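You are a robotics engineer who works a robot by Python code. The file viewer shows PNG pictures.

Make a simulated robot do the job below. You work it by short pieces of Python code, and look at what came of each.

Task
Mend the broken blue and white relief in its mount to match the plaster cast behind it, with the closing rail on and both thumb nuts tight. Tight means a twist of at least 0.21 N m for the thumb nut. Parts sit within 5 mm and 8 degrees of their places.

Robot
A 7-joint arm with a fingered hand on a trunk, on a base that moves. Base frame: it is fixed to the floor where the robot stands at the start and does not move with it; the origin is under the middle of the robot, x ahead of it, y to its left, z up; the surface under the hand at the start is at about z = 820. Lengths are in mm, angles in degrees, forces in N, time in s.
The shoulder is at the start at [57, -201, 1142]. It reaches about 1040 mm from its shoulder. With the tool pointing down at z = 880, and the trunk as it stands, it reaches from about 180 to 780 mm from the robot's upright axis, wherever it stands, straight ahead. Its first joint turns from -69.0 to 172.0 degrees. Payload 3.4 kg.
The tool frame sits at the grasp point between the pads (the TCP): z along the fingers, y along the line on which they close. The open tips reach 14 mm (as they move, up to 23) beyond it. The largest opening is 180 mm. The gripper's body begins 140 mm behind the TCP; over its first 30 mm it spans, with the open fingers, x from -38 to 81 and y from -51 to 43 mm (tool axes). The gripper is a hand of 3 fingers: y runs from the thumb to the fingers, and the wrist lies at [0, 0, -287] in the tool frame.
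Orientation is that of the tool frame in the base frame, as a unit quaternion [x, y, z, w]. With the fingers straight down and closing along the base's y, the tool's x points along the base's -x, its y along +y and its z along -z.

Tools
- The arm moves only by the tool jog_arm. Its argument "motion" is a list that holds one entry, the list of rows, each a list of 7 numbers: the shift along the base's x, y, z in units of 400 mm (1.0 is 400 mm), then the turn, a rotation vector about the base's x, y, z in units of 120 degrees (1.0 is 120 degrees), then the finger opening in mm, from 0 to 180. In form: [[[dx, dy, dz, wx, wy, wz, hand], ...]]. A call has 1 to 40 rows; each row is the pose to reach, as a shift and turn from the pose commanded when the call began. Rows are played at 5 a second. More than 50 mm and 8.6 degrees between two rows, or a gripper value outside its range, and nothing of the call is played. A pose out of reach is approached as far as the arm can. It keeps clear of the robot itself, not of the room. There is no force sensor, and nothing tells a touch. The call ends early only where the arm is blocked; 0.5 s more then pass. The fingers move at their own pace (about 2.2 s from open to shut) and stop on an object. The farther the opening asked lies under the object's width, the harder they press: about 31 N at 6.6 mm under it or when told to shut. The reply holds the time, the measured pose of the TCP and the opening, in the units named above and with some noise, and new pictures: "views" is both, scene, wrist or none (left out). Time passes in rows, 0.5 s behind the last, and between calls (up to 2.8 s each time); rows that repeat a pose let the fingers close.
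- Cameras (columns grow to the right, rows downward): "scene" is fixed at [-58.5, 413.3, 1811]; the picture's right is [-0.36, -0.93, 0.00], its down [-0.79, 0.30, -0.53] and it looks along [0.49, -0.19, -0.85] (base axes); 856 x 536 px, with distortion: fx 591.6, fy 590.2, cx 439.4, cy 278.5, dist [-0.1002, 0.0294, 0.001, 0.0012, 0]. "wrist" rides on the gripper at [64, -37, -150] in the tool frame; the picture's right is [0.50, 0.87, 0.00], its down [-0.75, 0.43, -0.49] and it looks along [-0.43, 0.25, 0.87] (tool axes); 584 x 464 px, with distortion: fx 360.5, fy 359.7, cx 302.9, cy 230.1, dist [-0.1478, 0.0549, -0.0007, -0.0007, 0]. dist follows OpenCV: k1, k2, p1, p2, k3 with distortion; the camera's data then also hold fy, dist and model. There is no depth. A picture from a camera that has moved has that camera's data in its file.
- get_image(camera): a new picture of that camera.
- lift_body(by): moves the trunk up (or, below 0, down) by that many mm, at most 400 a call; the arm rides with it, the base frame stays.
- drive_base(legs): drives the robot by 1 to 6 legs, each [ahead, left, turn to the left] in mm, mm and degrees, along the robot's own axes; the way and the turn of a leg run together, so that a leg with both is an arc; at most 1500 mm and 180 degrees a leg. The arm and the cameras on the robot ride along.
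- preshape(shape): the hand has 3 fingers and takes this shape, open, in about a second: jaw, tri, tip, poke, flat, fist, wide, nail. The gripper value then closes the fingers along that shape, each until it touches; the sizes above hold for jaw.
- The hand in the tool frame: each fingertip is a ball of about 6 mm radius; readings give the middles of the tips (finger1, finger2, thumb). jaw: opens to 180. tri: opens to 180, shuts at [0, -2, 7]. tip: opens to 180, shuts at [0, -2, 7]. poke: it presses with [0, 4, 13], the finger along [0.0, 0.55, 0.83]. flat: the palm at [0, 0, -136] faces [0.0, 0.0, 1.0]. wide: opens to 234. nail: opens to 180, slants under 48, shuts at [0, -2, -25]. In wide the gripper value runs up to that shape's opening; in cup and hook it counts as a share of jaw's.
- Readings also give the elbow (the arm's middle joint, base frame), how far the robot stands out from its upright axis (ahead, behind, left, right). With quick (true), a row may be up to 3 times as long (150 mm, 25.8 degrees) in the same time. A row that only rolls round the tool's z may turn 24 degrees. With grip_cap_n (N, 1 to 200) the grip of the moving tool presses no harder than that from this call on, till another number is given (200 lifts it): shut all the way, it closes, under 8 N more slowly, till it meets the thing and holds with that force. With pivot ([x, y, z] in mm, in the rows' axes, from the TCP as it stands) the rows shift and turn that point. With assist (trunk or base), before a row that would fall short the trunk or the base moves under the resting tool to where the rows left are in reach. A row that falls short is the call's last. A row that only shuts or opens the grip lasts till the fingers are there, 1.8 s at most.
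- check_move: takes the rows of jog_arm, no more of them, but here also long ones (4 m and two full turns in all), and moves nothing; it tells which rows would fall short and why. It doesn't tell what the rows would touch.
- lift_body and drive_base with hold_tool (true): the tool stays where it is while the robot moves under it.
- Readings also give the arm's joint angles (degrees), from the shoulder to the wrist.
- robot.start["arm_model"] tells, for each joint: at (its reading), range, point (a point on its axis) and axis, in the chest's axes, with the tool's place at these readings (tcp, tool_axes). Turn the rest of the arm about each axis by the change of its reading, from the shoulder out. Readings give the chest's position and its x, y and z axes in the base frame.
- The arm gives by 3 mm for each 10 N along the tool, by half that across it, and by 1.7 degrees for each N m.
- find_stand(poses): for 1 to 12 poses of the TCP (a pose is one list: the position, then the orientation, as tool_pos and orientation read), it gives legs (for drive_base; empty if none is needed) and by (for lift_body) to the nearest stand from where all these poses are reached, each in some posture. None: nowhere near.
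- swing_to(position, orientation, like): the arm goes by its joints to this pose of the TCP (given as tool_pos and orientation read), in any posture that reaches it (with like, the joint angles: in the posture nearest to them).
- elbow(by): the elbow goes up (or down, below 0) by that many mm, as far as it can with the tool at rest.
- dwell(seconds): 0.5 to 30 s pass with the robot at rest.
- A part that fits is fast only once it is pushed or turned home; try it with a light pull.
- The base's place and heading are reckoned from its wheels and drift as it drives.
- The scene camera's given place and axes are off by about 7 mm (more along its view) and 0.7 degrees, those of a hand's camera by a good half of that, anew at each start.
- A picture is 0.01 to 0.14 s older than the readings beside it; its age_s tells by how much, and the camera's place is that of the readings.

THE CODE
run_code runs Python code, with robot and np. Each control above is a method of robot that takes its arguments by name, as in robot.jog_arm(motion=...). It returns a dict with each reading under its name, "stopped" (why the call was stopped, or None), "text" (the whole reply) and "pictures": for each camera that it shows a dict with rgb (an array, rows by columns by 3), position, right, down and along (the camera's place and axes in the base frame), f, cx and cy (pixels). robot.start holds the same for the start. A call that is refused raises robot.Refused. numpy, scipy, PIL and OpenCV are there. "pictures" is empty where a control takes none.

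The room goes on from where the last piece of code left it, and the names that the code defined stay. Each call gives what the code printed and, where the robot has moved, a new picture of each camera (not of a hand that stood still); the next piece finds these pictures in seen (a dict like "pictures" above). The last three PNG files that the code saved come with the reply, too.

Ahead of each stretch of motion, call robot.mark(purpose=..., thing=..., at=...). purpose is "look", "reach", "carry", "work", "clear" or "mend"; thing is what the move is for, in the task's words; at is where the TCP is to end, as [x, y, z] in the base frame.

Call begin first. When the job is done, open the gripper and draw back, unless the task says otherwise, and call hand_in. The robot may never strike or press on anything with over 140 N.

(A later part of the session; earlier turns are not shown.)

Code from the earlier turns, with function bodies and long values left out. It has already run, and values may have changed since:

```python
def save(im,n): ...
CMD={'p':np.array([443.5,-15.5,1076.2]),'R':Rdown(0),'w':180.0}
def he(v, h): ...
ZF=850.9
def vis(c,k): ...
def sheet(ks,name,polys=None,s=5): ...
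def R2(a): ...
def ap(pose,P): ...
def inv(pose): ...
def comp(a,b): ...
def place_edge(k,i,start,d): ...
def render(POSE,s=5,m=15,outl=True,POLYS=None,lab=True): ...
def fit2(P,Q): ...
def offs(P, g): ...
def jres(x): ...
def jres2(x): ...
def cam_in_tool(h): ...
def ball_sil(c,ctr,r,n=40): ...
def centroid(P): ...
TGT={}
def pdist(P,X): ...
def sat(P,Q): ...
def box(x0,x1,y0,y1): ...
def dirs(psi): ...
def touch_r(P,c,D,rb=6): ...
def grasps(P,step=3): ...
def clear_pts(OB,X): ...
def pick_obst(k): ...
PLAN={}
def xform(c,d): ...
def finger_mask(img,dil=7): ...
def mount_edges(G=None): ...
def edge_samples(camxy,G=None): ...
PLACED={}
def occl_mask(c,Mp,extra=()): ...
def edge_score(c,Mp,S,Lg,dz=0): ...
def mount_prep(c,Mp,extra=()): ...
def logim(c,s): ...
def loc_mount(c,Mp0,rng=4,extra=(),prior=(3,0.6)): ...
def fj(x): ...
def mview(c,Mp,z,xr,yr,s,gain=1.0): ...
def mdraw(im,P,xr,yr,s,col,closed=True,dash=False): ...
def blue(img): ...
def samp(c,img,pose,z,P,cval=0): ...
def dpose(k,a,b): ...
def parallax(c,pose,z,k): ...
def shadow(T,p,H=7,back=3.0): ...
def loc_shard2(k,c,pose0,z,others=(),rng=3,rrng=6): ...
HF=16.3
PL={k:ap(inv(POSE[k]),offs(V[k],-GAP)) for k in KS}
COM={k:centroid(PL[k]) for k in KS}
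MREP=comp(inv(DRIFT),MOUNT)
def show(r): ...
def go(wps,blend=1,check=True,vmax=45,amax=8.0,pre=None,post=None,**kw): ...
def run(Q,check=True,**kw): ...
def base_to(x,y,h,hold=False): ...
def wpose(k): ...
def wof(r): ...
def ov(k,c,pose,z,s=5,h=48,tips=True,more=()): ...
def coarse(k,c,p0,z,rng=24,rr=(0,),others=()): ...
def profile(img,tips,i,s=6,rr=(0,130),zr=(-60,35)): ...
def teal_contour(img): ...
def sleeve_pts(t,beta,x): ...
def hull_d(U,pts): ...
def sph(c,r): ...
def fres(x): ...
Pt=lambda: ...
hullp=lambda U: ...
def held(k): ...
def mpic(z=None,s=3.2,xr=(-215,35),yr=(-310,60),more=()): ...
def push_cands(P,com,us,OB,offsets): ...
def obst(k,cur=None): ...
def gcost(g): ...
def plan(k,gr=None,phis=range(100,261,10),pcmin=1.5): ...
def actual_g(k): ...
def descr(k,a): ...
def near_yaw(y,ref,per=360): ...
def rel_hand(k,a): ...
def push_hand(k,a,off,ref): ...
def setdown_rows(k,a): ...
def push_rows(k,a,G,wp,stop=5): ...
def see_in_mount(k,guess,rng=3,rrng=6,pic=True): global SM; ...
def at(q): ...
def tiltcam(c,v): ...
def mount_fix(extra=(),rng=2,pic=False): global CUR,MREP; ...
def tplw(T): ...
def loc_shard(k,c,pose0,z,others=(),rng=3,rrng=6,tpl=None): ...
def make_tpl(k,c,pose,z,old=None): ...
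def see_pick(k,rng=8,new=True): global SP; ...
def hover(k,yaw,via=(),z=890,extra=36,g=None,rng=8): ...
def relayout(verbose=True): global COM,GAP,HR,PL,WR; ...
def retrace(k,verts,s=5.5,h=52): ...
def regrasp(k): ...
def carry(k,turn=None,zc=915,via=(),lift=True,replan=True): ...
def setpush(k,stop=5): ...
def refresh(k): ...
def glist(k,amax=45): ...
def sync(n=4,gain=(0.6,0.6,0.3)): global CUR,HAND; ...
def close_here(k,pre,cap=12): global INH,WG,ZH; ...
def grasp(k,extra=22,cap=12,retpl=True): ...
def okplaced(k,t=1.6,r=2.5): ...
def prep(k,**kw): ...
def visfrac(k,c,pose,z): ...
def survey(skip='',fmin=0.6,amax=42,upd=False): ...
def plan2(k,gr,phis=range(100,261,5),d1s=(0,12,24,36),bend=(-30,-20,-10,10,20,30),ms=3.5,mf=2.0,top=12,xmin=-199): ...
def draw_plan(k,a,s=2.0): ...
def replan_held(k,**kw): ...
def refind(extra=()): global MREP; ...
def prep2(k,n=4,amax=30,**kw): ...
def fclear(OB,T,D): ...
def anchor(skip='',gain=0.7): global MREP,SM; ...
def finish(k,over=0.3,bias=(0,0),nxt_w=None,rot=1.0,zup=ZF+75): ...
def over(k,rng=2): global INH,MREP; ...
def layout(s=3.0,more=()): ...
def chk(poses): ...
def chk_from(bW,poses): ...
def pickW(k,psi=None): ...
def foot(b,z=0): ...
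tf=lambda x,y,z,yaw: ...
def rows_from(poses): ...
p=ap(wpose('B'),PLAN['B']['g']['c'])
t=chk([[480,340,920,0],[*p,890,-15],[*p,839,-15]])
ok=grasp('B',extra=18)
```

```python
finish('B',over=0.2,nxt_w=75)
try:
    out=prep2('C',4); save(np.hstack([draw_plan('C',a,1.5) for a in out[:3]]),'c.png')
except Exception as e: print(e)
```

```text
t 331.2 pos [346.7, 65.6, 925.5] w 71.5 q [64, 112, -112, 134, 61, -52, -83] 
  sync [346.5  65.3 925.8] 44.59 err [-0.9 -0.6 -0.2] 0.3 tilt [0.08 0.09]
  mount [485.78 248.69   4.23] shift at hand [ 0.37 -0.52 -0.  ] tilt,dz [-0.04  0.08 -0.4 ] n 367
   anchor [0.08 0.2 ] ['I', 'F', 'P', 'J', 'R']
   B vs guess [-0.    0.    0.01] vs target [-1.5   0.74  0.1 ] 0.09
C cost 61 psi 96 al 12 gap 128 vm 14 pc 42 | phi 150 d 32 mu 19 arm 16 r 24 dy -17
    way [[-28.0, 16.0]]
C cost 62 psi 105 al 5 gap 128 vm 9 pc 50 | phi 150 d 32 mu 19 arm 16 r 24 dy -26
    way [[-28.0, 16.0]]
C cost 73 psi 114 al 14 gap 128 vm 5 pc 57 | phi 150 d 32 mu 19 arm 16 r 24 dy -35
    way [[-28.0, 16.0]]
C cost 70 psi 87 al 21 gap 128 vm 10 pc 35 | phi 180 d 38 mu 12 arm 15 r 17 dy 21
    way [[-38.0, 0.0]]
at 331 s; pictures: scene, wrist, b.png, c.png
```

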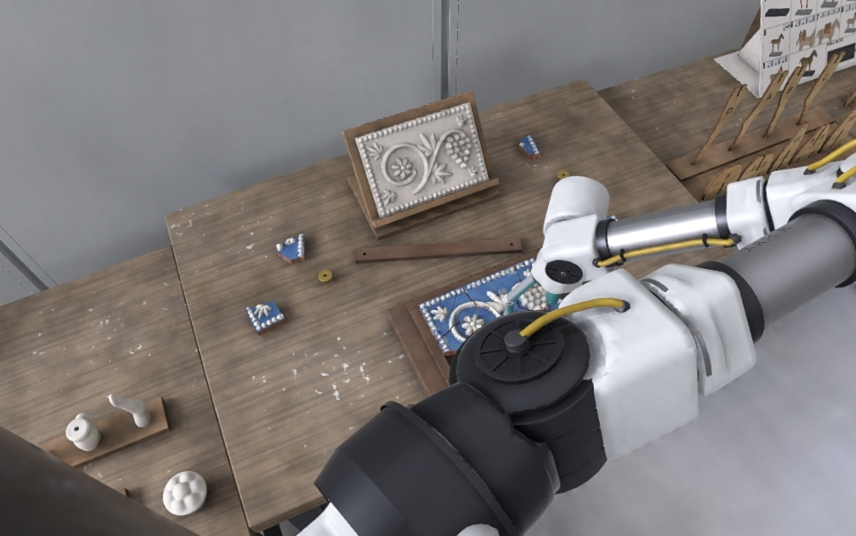

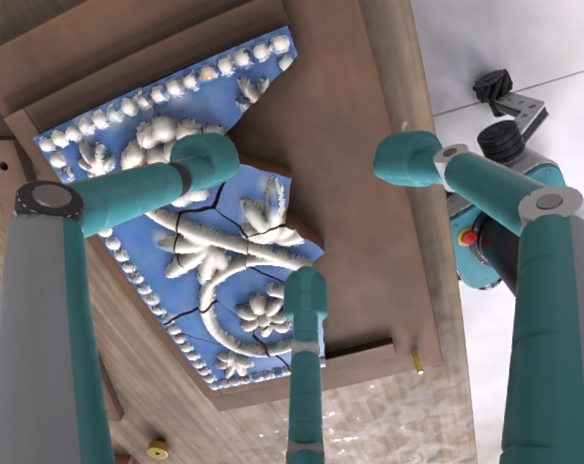

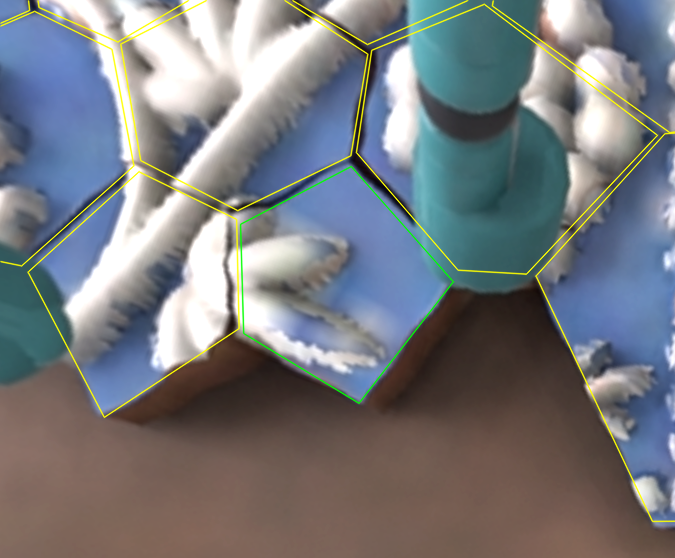

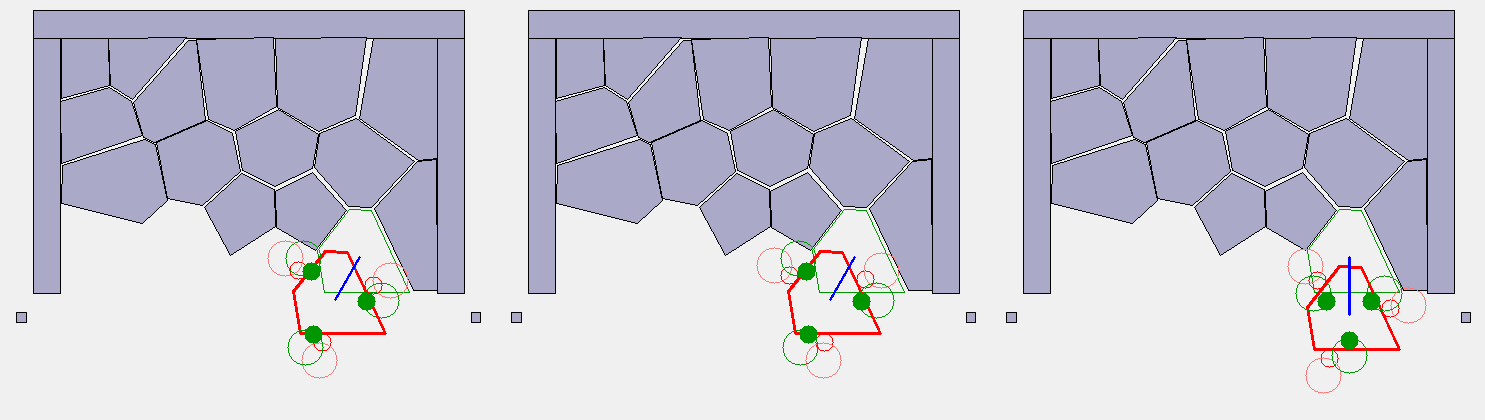

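```python
g=[a['g'] for a in out if round(a['g']['psi'])==96][0]
r=plan2('C',[g],phis=(170,175,180),d1s=(0,),top=3)
for a in r[:8]: descr('C',a)
save(np.hstack([draw_plan('C',a,1.5) for a in r[:3]]),'c.png')
p=ap(wpose('C'),g['c']); print(p)
print(chk([[480,250,920,70],[*p,890,96],[*p,839,96]]))
```

```text
C cost 59 psi 96 al 12 gap 128 vm 14 pc 42 | phi 180 d 44 mu 12 arm 15 r 17 dy 12
C cost 60 psi 96 al 12 gap 128 vm 14 pc 42 | phi 180 d 44 mu 12 arm 17 r 20 dy 12
C cost 60 psi 96 al 12 gap 128 vm 14 pc 42 | phi 180 d 44 mu 13 arm 15 r 19 dy 12
C cost 60 psi 96 al 12 gap 128 vm 14 pc 42 | phi 180 d 44 mu 11 arm 15 r 19 dy 12
C cost 60 psi 96 al 12 gap 128 vm 14 pc 42 | phi 180 d 44 mu 13 arm 15 r 20 dy 12
C cost 60 psi 96 al 12 gap 128 vm 14 pc 42 | phi 180 d 44 mu 11 arm 13 r 16 dy 12
C cost 60 psi 96 al 12 gap 128 vm 14 pc 42 | phi 180 d 44 mu 12 arm 17 r 21 dy 12
C cost 62 psi 96 al 12 gap 128 vm 14 pc 42 | phi 180 d 44 mu 10 arm 13 r 17 dy 12
[721.16697232 434.56847153]
every row is in reach
fingertips at the last pose, as now bent (base frame): [[704.0, 395.0, 831.0], [696.0, 469.0, 832.0], [764.0, 439.0, 831.0]]
at 331 s; pictures: scene, wrist, c.png
```

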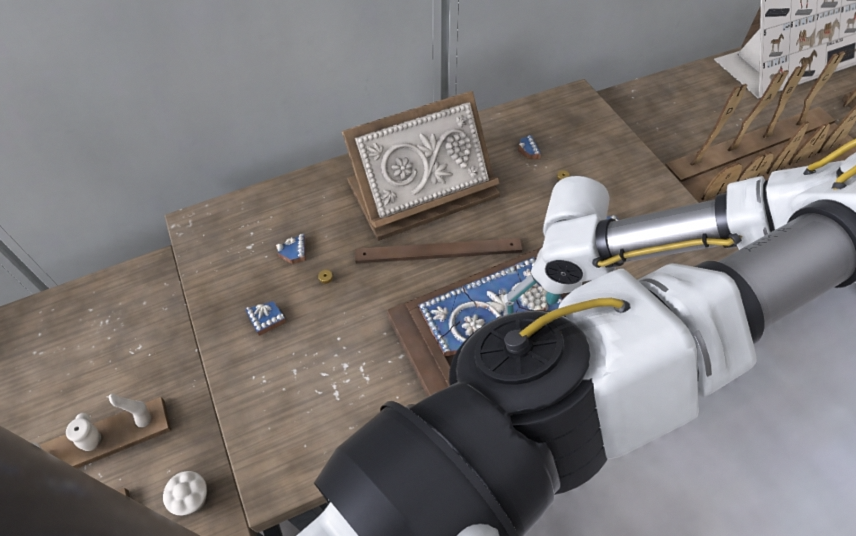

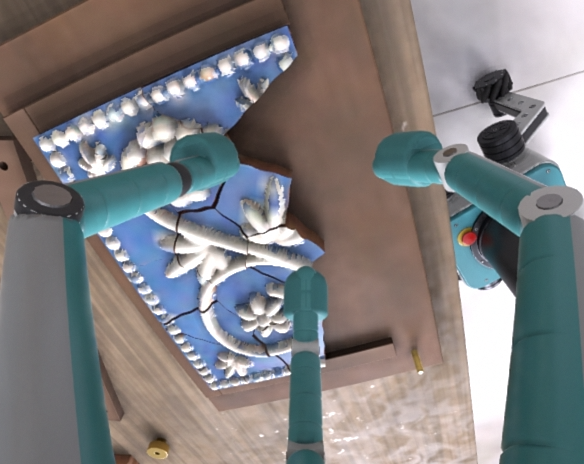

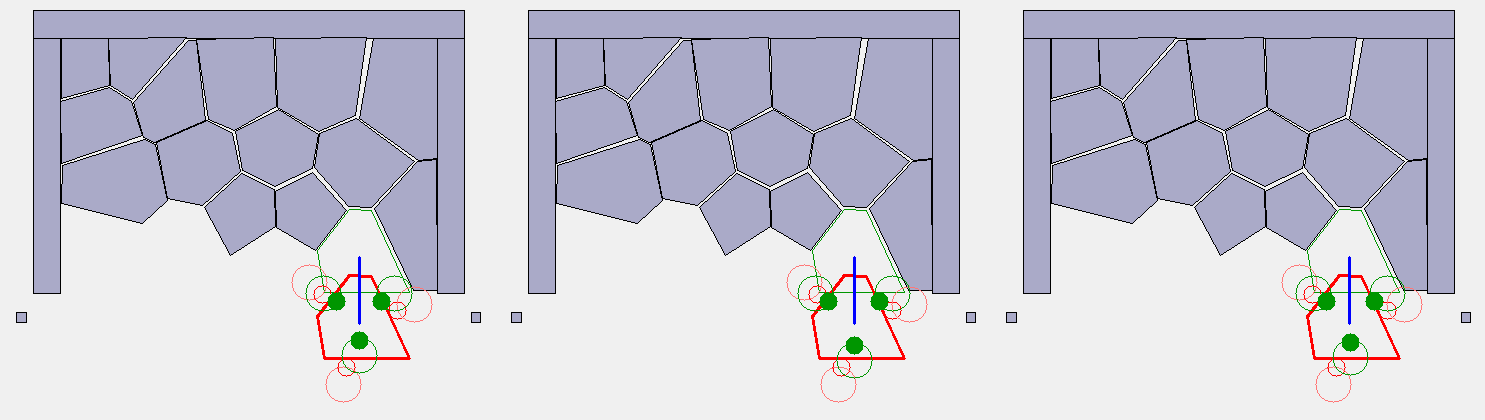

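```python
PLAN['C']=r[1]
hover('C',96,via=[(np.array([555,410,920.]),80,None),(np.array([675,440,912.]),92,None)],extra=32)
```

```text
t 335.4 pos [722.5, 434.8, 889.7] w 77.3 q [74, 35, -99, 64, 86, -69, -133] 
  sync [721.6 434.3 889.9] 95.18 err [ 0.7 -0.4 -0.2] -0.2 tilt [-0.13 -0.03]
  shard off by [ 1.    0.16 -0.05] 0.05
at 335 s; pictures: scene, wrist, a.png
```

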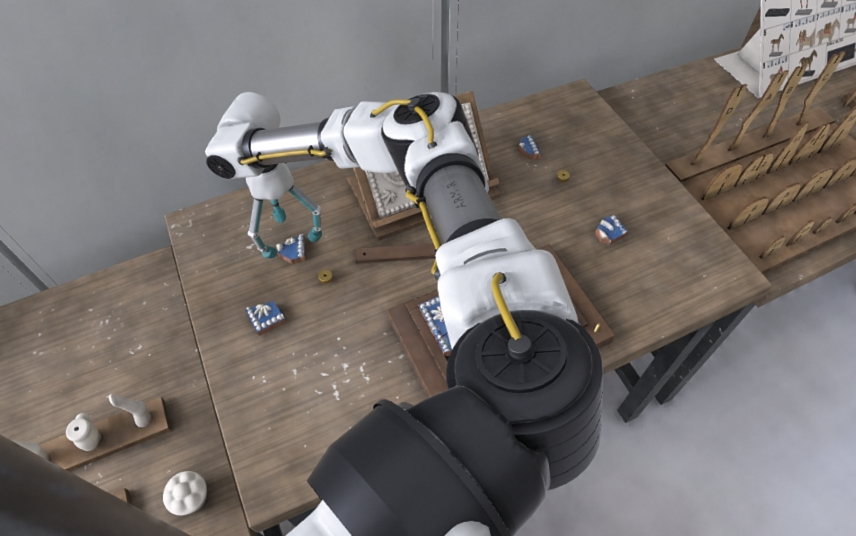

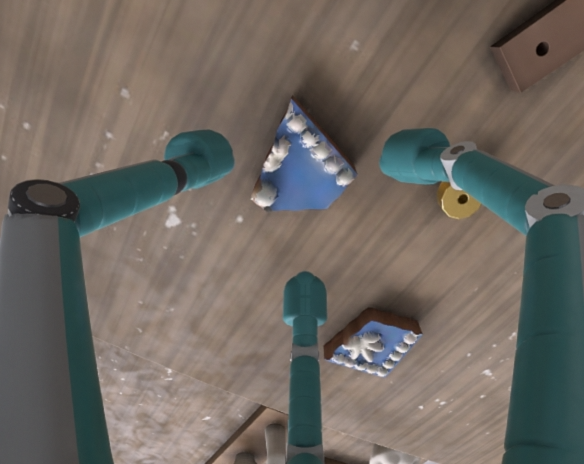

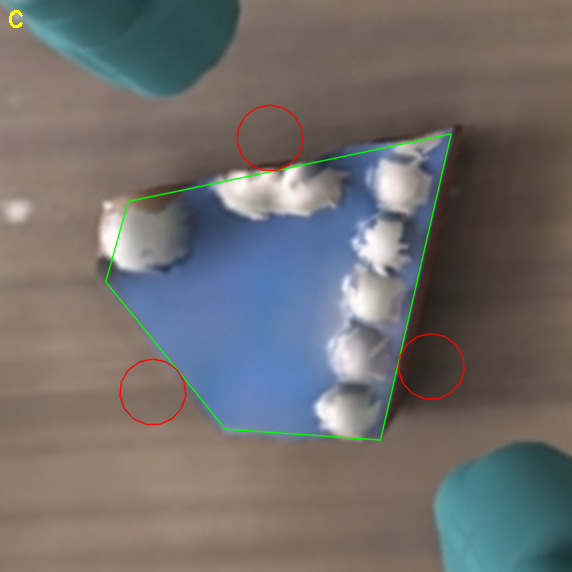

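```python
ok=grasp('C',extra=20)
if ok:
    g=actual_g('C'); r=plan2('C',[g],phis=(175,180),d1s=(0,),top=3); r=[a for a in r if a['p']['arm']>=14] or r; PLAN['C']=r[0]; descr('C',r[0])
    p0=CMD['p'].copy(); y0=CMD['yaw']
    print(carry('C',turn=-70,lift=False,replan=False,via=[(p0+[0,0,22],y0),(p0+[-28,0,68],y0-3),(np.array([550,405,915.]),y0-22)])); survey(fmin=0.5)
```

```text
t 338.3 pos [721.8, 434.6, 839.8] w 44.7 q [70, 30, -100, 56, 86, -65, -136] 
  sync [721.9 434.9 839.7] 95.15 err [-0.4  0.3  0.4] -0.1 tilt [-0.2   0.06]
  tips [[24.4, 13.8, 6.8], [-23.9, 14.9, 7.7], [0.2, -26.8, 5.5]] expected w 46.7
  moved by [-1.87 -0.29 -0.99] 0.03
C cost 60 psi 97 al 0 gap 0 vm 9 pc 0 | phi 180 d 46 mu 12 arm 15 r 17 dy 11
t 342.9 pos [309.6, 35.3, 899.9] w 43.4 q [65, 114, -120, 131, 56, -46, -63] 
  sync [309.1  35.7 900.6] 23.34 err [ 0.  -2.2 -1.3] -0.1 tilt [-0.34 -0.26]
  mount [484.83 248.83   4.35] shift at hand [-0.58 -0.42  0.12] tilt,dz [-0.04 -0.07 -0.13] n 368
  in hand [-0.08 -0.44 -0.03] 0.04 43.4
True
   others (moved | vs target): {'G': ([6.2, 0.0, 21.5], [6.5, 0.4, 20.9]), 'B': ([1.0, -0.1, -0.0], [-0.5, 0.6, 0.1])}
at 343 s; pictures: scene, wrist, a.png, c.png
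```

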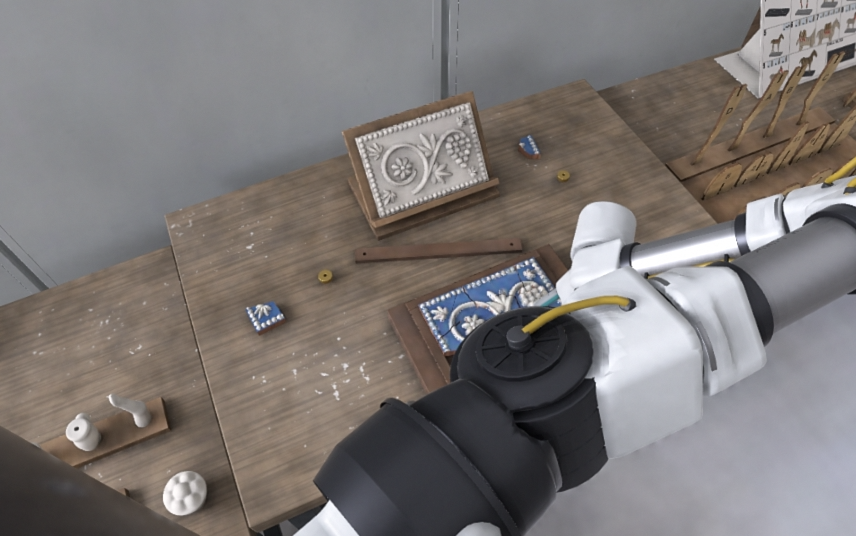

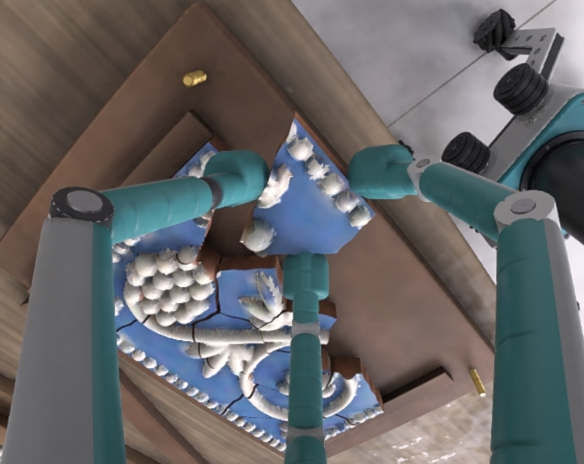

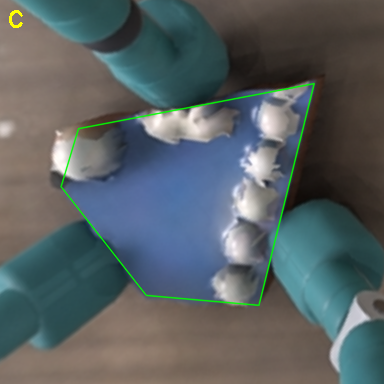

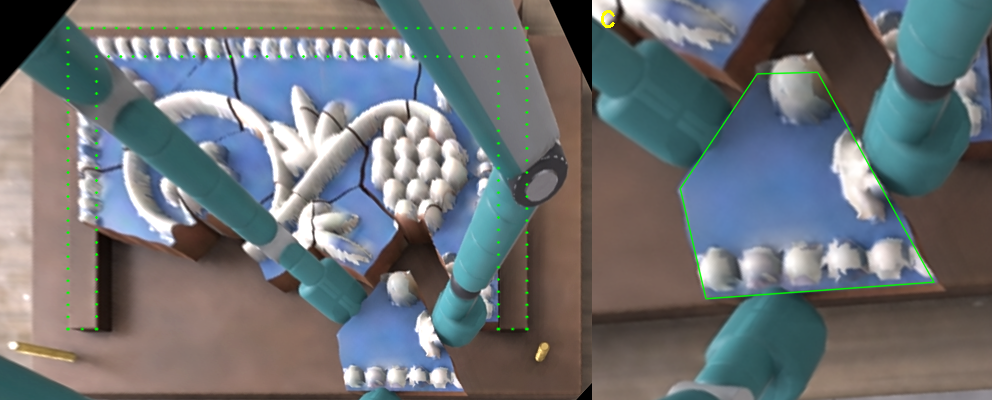

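```python
setpush('C',8); survey('C'); print(dpose('C',SM,TGT['C']))
```

```text
t 345.1 pos [309.4, 37.2, 869.5] w 53.9 q [65, 110, -125, 128, 51, -41, -59] 
t 348.5 pos [308.5, 36.3, 869.0] w 22.8 q [63, 108, -125, 127, 49, -39, -68] 
  sync [308.3  35.7 868.3] 34.47 err [-0.1  0.1  0.6] 0.2 tilt [0.22 0.26]
  mount [486.02 247.05   4.12] shift at hand [ 0.35 -1.07 -0.23] tilt,dz [-0.04 -0.07  0.41] n 220
   C vs guess [ 3.    2.45 -0.19] vs target [-5.    2.45 -0.19] 0.09
   others (moved | vs target): {}
[-5.    2.45 -0.19]
at 348 s; pictures: scene, wrist, a.png
```

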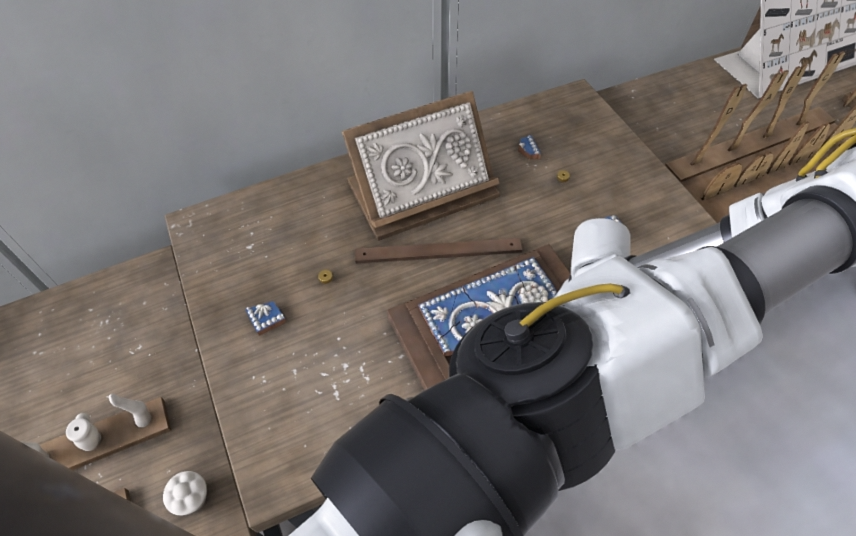

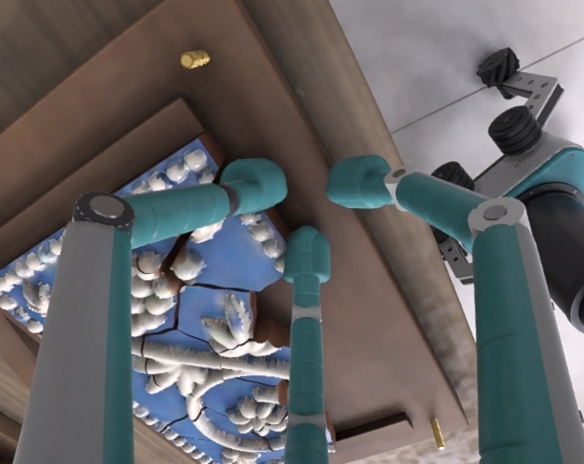

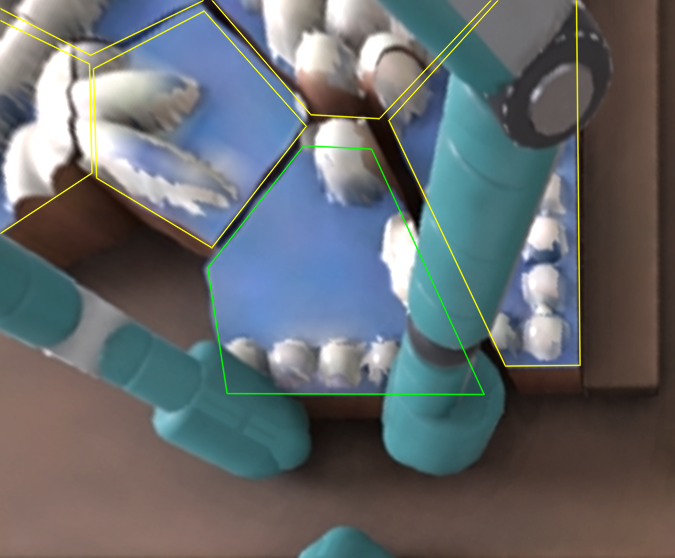

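```python
finish('C',over=0.6,bias=(0,-0.7),nxt_w=80); survey('C')
out=prep2('D',4); save(np.hstack([draw_plan('D',a,1.5) for a in out[:3]]),'c.png')
print({k:ap(PLACED.get(k,TGT[k]),PL[k])[:,0].min().round(1) for k in 'DOKCP'})
```

```text
t 351.0 pos [305.8, 33.6, 925.0] w 75.8 q [59, 116, -114, 134, 58, -45, -75] 
  sync [306.2  32.5 925.9] 34.61 err [-1.6  0.3  0.1] -0.1 tilt [ 0.05 -0.16]
  mount [485.06 248.     4.29] shift at hand [-0.34  0.43  0.17] tilt,dz [-0.01 -0.05  0.19] n 367
   anchor [1.09 0.37] ['G', 'R', 'B']
   C vs guess [ 0.01  0.02 -0.05] vs target [-0.78  0.63  0.43] 0.06
   others (moved | vs target): {'G': ([4.6, -1.3, 19.9], [4.9, -0.9, 19.3]), 'R': ([0.5, 0.5, 0.0], [0.2, 1.0, -0.2]), 'B': ([-0.1, 0.2, 0.4], [-1.6, 1.0, 0.5])}
D cost 84 psi 66 al 25 gap 167 vm 8 pc 84 | phi 235 d 28 mu 10 arm 19 r 30 dy 18
    way [[-16.0, -23.0]]
{'D': np.float64(-169.4), 'O': np.float64(-169.4), 'K': np.float64(-169.5), 'C': np.float64(-170.4), 'P': np.float64(-168.3)}
at 351 s; pictures: scene, wrist, b.png, c.png
```

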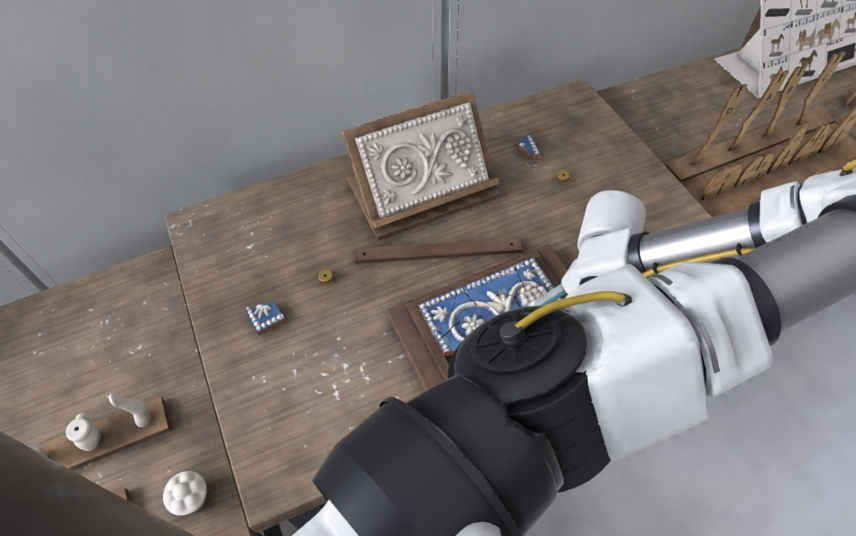

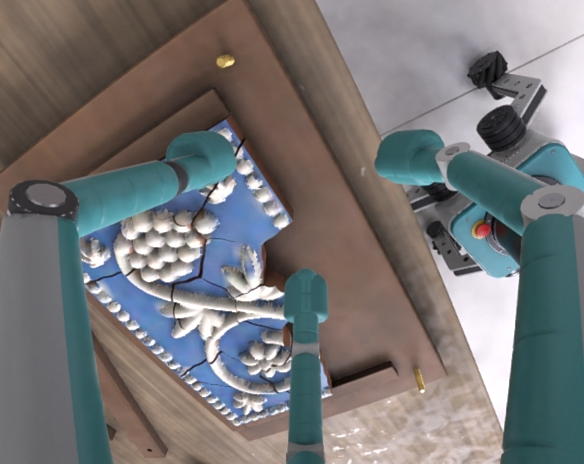

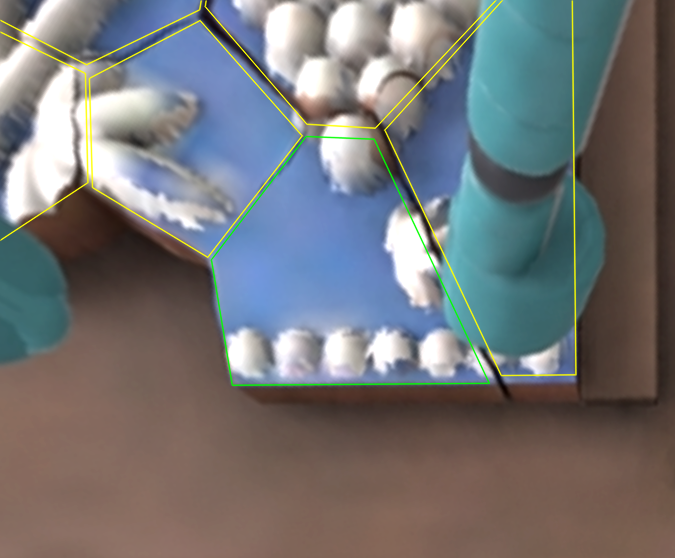

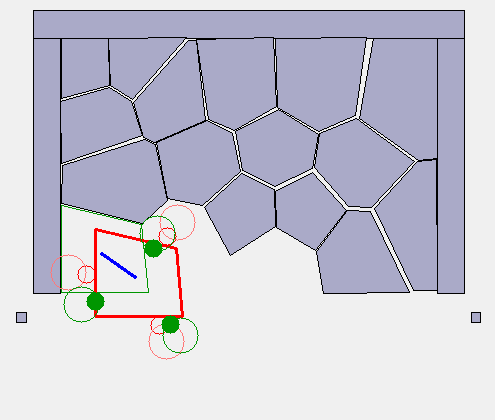

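```python
_survey0=survey
def survey(skip='',fmin=0.6,amax=42,upd=False):
    out={}
    for j in PLACED:
        if j in skip or j=='G': continue
        f,an=visfrac(j,CUR,comp(MREP,PLACED[j]),ZF+HF)
        if f<fmin or an>amax: continue
        oth=[ap(comp(MREP,p),PL[i]) for i,p in PLACED.items() if i!=j]+([ap(comp(MREP,SM),PL[skip])] if len(skip)==1 else [])
        p=comp(inv(MREP),loc_shard(j,CUR,comp(MREP,PLACED[j]),ZF+HF+0.3,oth,1.5,3))
        if loc_shard.rms<0.15: out[j]=p
    print('   others (moved | vs target):',{j:(dpose(j,p,PLACED[j]).round(1).tolist(),dpose(j,p,TGT[j]).round(1).tolist()) for j,p in out.items()})
    if upd: PLACED.update(out)
    return out
a=PLAN['D']; p=ap(wpose('D'),a['g']['c']); Hs=comp(MREP,comp(TGT['D']+np.r_[a['way'][0],0],np.r_[a['g']['c'],a['g']['psi']])); G0=push_hand('D',a,a['way'][0]*1.3,78); G1=push_hand('D',a,np.zeros(2),78); print(Hs,G0,G1)
t=chk([[*p,890,66],[*p,839,66],[*p,915,66],[*(Hs[:2]+[25,30]),915,Hs[2]],[*Hs[:2],901,Hs[2]],[*Hs[:2],868,Hs[2]],[*G0[:2],900,G0[2]],[*G0[:2],868,G0[2]],[*G1[:2],868,G0[2]],[*G1[:2],920,G0[2]]]); print(t)
if t.startswith('every'): hover('D',66,extra=32)
```

```text
[329.85923765 185.05728692  59.23402243] [303.0975832  151.90100659  76.96735644] [321.68861538 183.19531154  76.96735644]
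every row is in reach
fingertips at the last pose, as now bent (base frame): [[292.0, 152.0, 912.0], [309.0, 226.0, 913.0], [366.0, 174.0, 913.0]]
t 355.3 pos [588.4, 523.0, 890.7] w 87.3 q [71, 38, -99, 92, 73, -71, -76] 
  sync [588.2 522.9 890.3] 65.27 err [-0.5  0.6  1.2] -0.1 tilt [0.07 0.19]
  shard off by [-0.97  1.43  0.06] 0.04
at 355 s; pictures: scene, wrist, a.png
```

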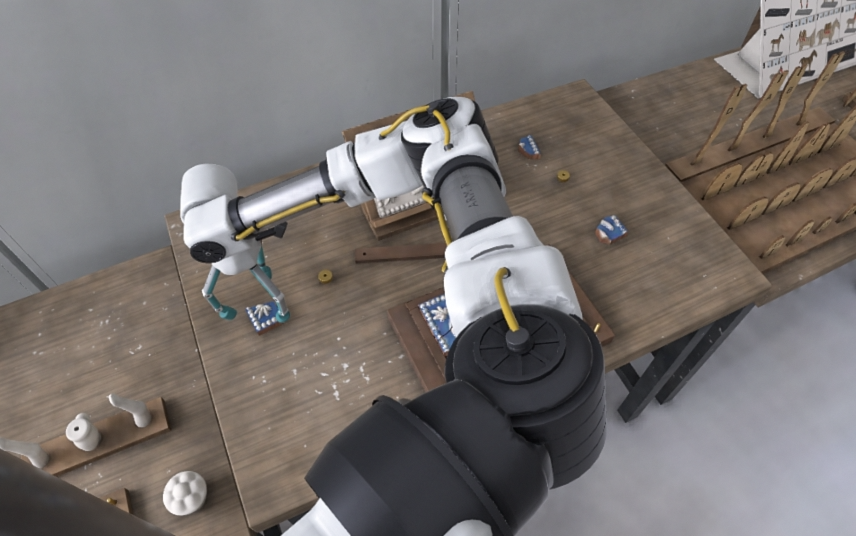

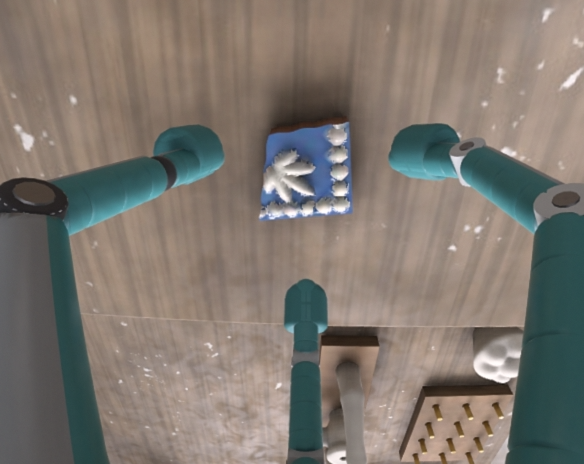

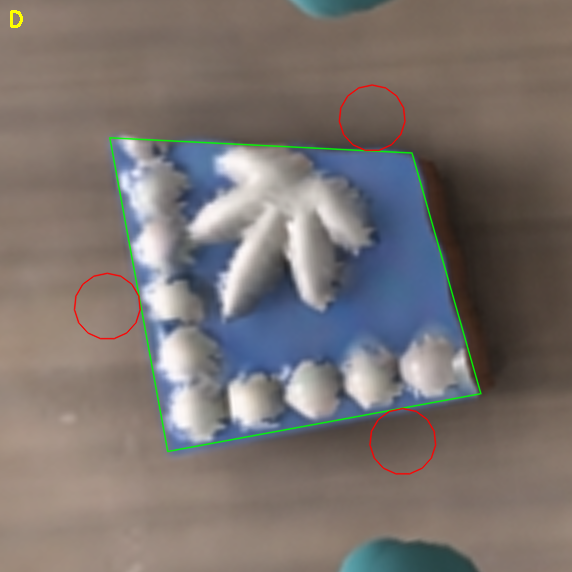

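```python
ok=grasp('D',extra=20)
if ok:
    g=actual_g('D'); r=plan2('D',[g],top=8)
    for a in r[:6]: descr('D',a)
    save(np.hstack([draw_plan('D',a,1.5) for a in r[:3]]),'c.png')
    PLAN['D']=r[0]
    print(carry('D',turn=-5,replan=False)); survey(fmin=0.5); save(draw_plan('D',r[0],2),'b.png')
```

```text
t 358.1 pos [589.0, 524.3, 837.8] w 51.2 q [68, 35, -101, 86, 72, -66, -77] 
  sync [588.8 523.6 839.3] 65.29 err [ 2.  -0.6 -1.1] -0.2 tilt [0.   0.15]
  tips [[29.6, 17.3, 6.3], [-27.0, 16.4, 6.8], [-0.3, -28.2, 5.3]] expected w 56.2
  moved by [-0.48 -1.09  0.13] 0.04
D cost 48 psi 66 al 0 gap 0 vm 9 pc 0 | phi 235 d 30 mu 10 arm 19 r 30 dy 18
D cost 48 psi 66 al 0 gap 0 vm 9 pc 0 | phi 240 d 30 mu 8 arm 19 r 32 dy 18
D cost 48 psi 66 al 0 gap 0 vm 9 pc 0 | phi 240 d 30 mu 8 arm 20 r 33 dy 18
D cost 48 psi 66 al 0 gap 0 vm 9 pc 0 | phi 235 d 30 mu 10 arm 17 r 28 dy 19
D cost 48 psi 66 al 0 gap 0 vm 9 pc 0 | phi 235 d 30 mu 9 arm 19 r 29 dy 20
D cost 48 psi 66 al 0 gap 0 vm 9 pc 0 | phi 240 d 30 mu 9 arm 17 r 29 dy 20
t 361.3 pos [328.7, 185.2, 900.9] w 51.1 q [54, 97, -110, 140, 43, -55, -70] 
  sync [329.  184.4 900.5] 59.18 err [-2.6  0.9 -0.4] 0.3 tilt [0.   0.01]
  mount [486.17 248.65   4.22] shift at hand [-0.03  0.39 -0.07] tilt,dz [ 0.03  0.04 -0.02] n 147
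  in hand [ 0.14 -1.    0.67] 0.04 51.1
True
   others (moved | vs target): {'N': ([0.3, -0.3, -0.8], [0.7, 0.5, 1.1]), 'J': ([-0.7, 0.6, -0.3], [-0.4, 0.6, -1.8]), 'L': ([0.7, -0.2, -1.5], [0.7, 0.2, -0.6]), 'R': ([0.2, 0.2, 0.2], [-0.1, 0.8, -0.0])}
at 361 s; pictures: scene, wrist, a.png, c.png, b.png
```

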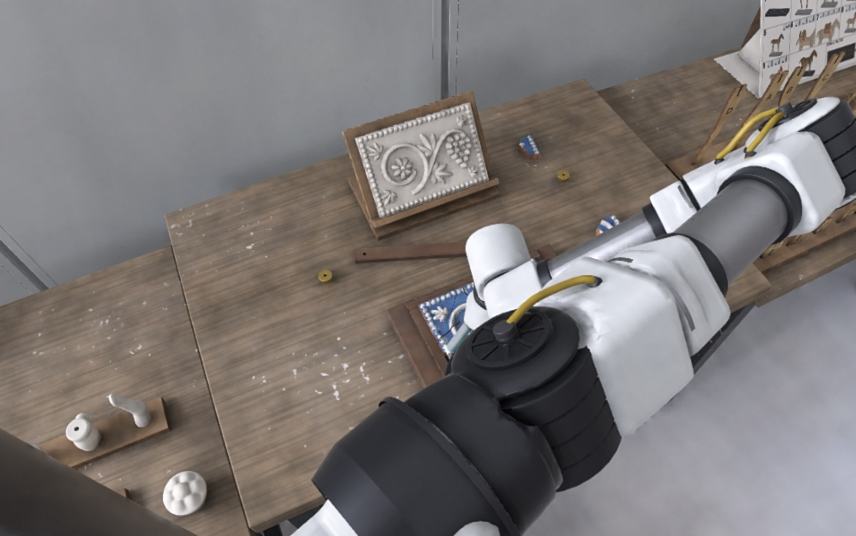

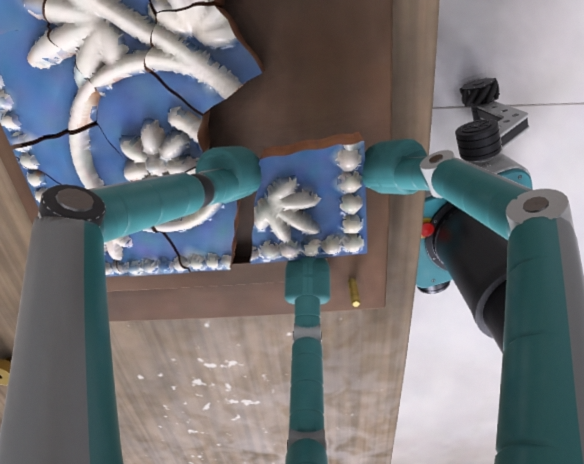

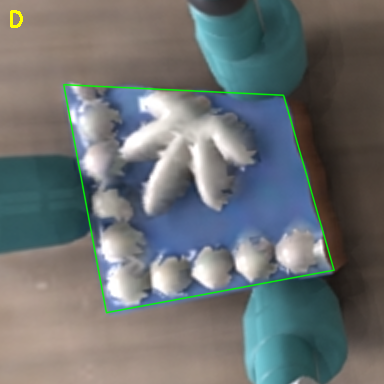

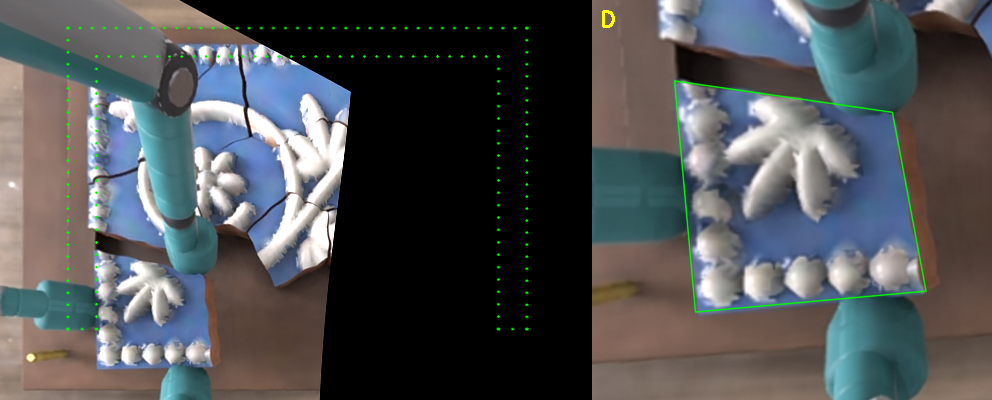

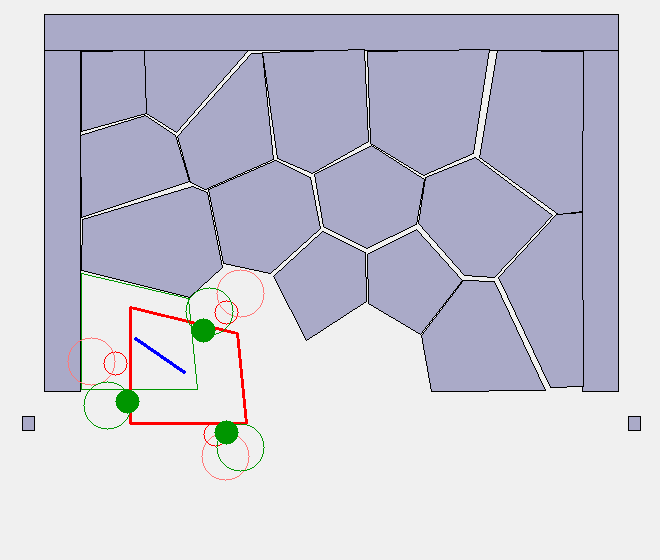

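```python
setpush('D',8); anchor('D',1.0); survey('D'); print(dpose('D',SM,TGT['D']))
```

```text
t 363.8 pos [330.6, 184.0, 867.8] w 66.4 q [52, 93, -112, 136, 40, -52, -66] 
t 367.9 pos [319.4, 177.9, 868.3] w 48.7 q [51, 95, -113, 137, 37, -50, -84] 
  sync [318.6 177.  867.9] 76.93 err [ 1.7  0.4 -0.8] 0.0 tilt [0.06 0.15]
  mount [484.3  248.27   4.3 ] shift at hand [-1.77 -0.61  0.08] tilt,dz [-0.04  0.   -0.04] n 112
   D vs guess [ 3.26  1.24 -1.28] vs target [-1.32 -5.31 -1.28] 0.09
   others (moved | vs target): {'R': ([0.9, 0.8, -0.0], [0.6, 1.3, -0.2])}
[-1.32 -5.31 -1.28]
at 368 s; pictures: scene, wrist, a.png
```

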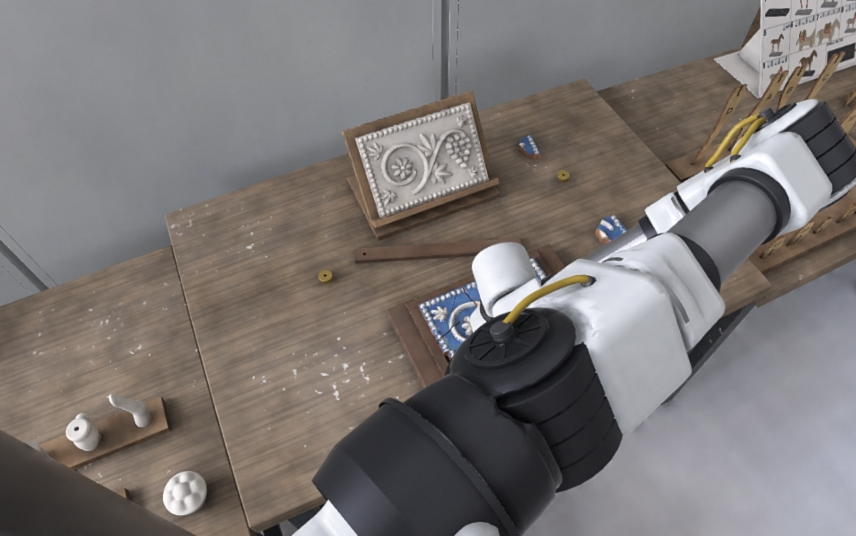

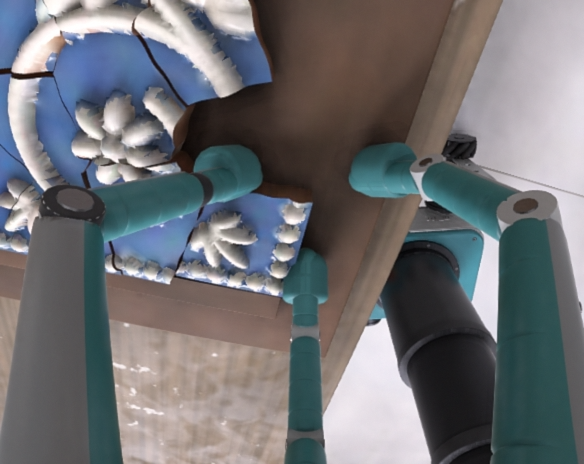

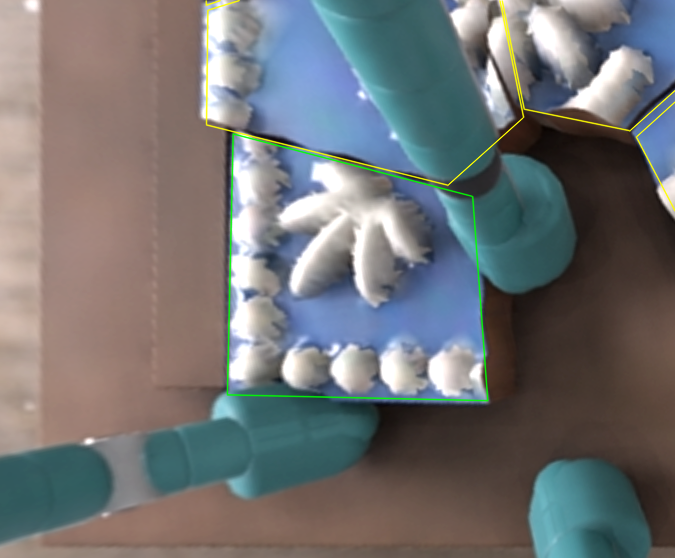

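```python
finish('D',over=0.3,bias=(1.0,0.6),nxt_w=80,zup=ZF+70); survey('D')
out=prep2('O',4); save(np.hstack([draw_plan('O',a,1.5) for a in out[:3]]),'c.png')
print({k:ap(PLACED.get(k,TGT[k]),PL[k])[:,0].min().round(1) for k in 'DOKCP'})
```

```text
t 370.6 pos [317.5, 177.0, 922.3] w 79.6 q [58, 101, -112, 144, 44, -56, -91] 
  sync [317.4 176.5 921.2] 78.12 err [-0.4 -0.5  1. ] -0.1 tilt [-0.07  0.15]
  mount [485.89 247.65   4.38] shift at hand [ 1.7  -0.87  0.09] tilt,dz [-0.01  0.    0.31] n 147
   anchor [-0.29  0.76] ['M', 'H', 'R']
   D vs guess [-0.   -0.   -0.01] vs target [ 0.5  -0.21 -1.78] 0.06
   others (moved | vs target): {'M': ([-0.2, 0.3, 0.1], [0.2, 1.1, 0.4]), 'H': ([0.0, 0.0, 0.2], [-0.6, 0.9, -0.2]), 'R': ([-0.1, 0.8, 0.2], [-0.4, 1.4, -0.1])}
O cost 92 psi 105 al 19 gap 137 vm 6 pc 95 | phi 205 d 44 mu 19 arm 13 r 23 dy 45
    way [[-40.0, -19.0]]
O cost 91 psi 21 al 19 gap 158 vm 10 pc 104 | phi 195 d 48 mu 24 arm 15 r 26 dy 6
    way [[-46.0, -12.0]]
O cost 103 psi 30 al 28 gap 158 vm 7 pc 99 | phi 195 d 46 mu 24 arm 15 r 26 dy -3
    way [[-44.0, -12.0]]
O cost 110 psi 60 al 23 gap 164 vm 8 pc 82 | phi 190 d 40 mu 20 arm 12 r 15 dy -56
    way [[-39.0, -7.0]]
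{'D': np.float64(-169.9), 'O': np.float64(-169.4), 'K': np.float64(-169.5), 'C': np.float64(-170.4), 'P': np.float64(-168.3)}
at 371 s; pictures: scene, wrist, b.png, c.png
```

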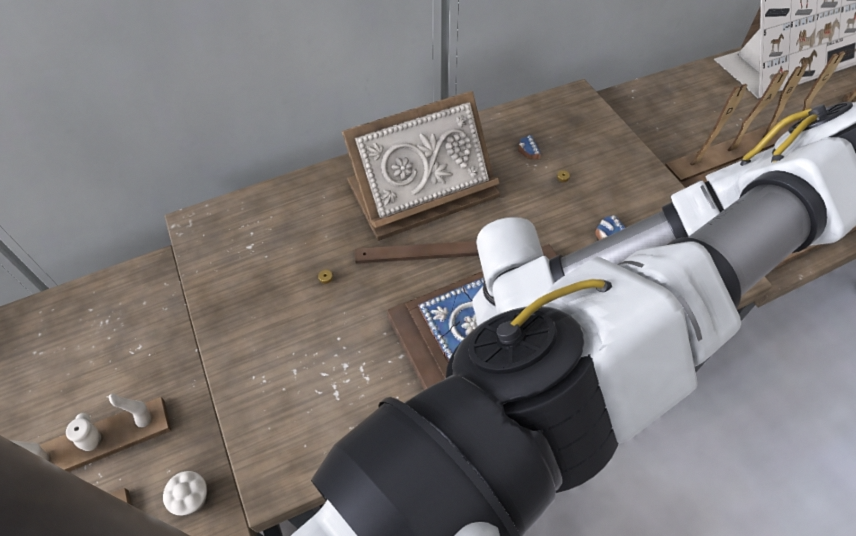

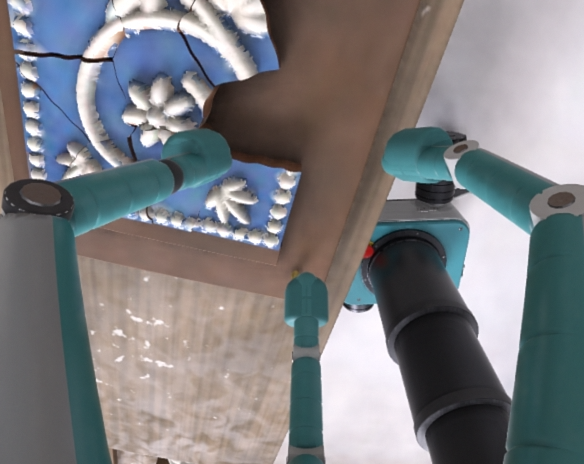

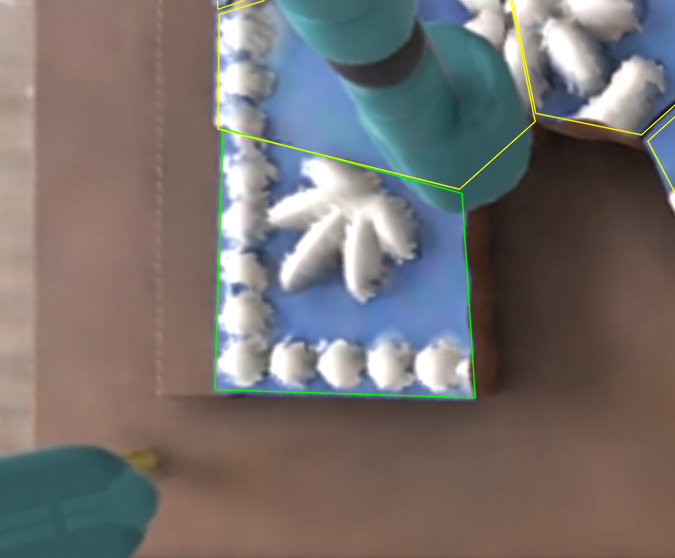

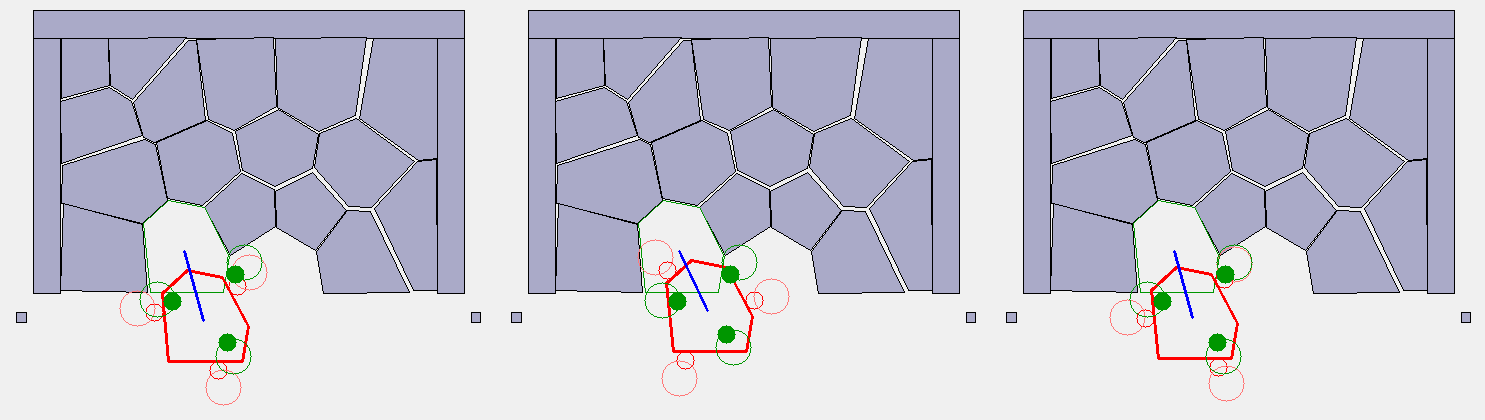

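```python
def flat_push(k,g,phi,ms=3.5,mf=2.0,rpref=19):
    """set down straight out along phi, push with two tips on the outer edge"""
    T=TGT[k]; P=ap(T,PL[k]); com=ap(T,COM[k]); OB=obst(k); e=R2(phi)[:,0]; D=dirs(g['psi']+T[2]); ctr=ap(T,g['c'])
    X=np.concatenate([ctr+D*g.get('rmin',g['r']),ctr+D*(g['r']+3.5)]); DD=np.tile(D,(2,1))
    for d in range(10,80):
        if min(sat(P+e*d,o) for o in OB)>ms and fclear(OB,X+e*d,DD)>mf: break
    B=P[np.argsort(P[:,0])[:2]]; xb=B[:,0].mean(); lo,hi=np.sort(B[:,1]); yc=com[1]+e[1]*(xb-com[0])/e[0]
    s=min(rpref*np.sqrt(3)/2,(hi-lo)/2-6); yc=np.clip(yc,lo+6+s,hi-6-s); r=2*s/np.sqrt(3)
    p=dict(c=np.array([xb-6-r/2,yc]),r=r,m=0.0,mu=abs(phi-180),arm=s,N=np.array([[1.,0],[1,0]]),T=np.array([[xb-6,yc+s],[xb-6,yc-s]]))
    dy=(p['m']-90-g['psi']-T[2]+60)%120-60
    print('  ',k,'psi',round(g['psi']),'phi',phi,'d',d,'com x',(com+e*d)[0].round(),'edge',lo.round(),hi.round(),'com y',com[1].round(),'tips',p['T'][:,1].round(),'r',round(r),'dy',round(dy),'clear on way',np.round([min(sat(P+e*x,o) for o in OB) for x in (0,5,10,20,30)],1))
    return dict(cost=0,g=g,phi=phi,d=d,way=[e*d],us=[-e],p=p,dy=dy)
res=[flat_push('O',a['g'],phi) for a in out[:2] for phi in (190,195)]
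save(np.hstack([draw_plan('O',a,1.2) for a in res]),'c.png')
bB=np.r_[np.array([150,-150.])-R2(21.5)@[16,-201],21.5]; print(bB)
print(chk_from(bB,[[524,-204,890,105],[524,-204,839,105],[305,135,915,16],[305,135,868,16],[275,128,868,35],[275,128,900,35],[310,140,925,35],[560,-150,920,60],[811,-151,890,87],[811,-151,839,87],[560,-150,920,60],[298,90,915,9],[298,90,868,9],[268,85,900,35],[268,85,868,35],[305,85,925,35]]))
```

```text
O psi 21 phi 190 d 47 com x -188.0 edge -109.0 -60.0 com y -83.0 tips [ -70. -103.] r 19 dy -17 clear on way [0.5 1.  1.5 2.6 3.7]
   O psi 21 phi 195 d 48 com x -188.0 edge -109.0 -60.0 com y -83.0 tips [ -70. -103.] r 19 dy -17 clear on way [0.5 1.4 2.4 4.4 6.3]
   O psi 105 phi 190 d 74 com x -215.0 edge -109.0 -60.0 com y -83.0 tips [ -70. -103.] r 19 dy 19 clear on way [0.5 1.  1.5 2.6 3.7]
   O psi 105 phi 195 d 71 com x -211.0 edge -109.0 -60.0 com y -83.0 tips [ -70. -103.] r 19 dy 19 clear on way [0.5 1.4 2.4 4.4 6.3]
[61.44657234 31.14991154 21.5       ]
every row is in reach
fingertips at the last pose, as now bent (base frame): [[175.0, 532.0, 918.0], [240.0, 577.0, 918.0], [247.0, 498.0, 918.0]]
at 371 s; pictures: scene, wrist, c.png
```

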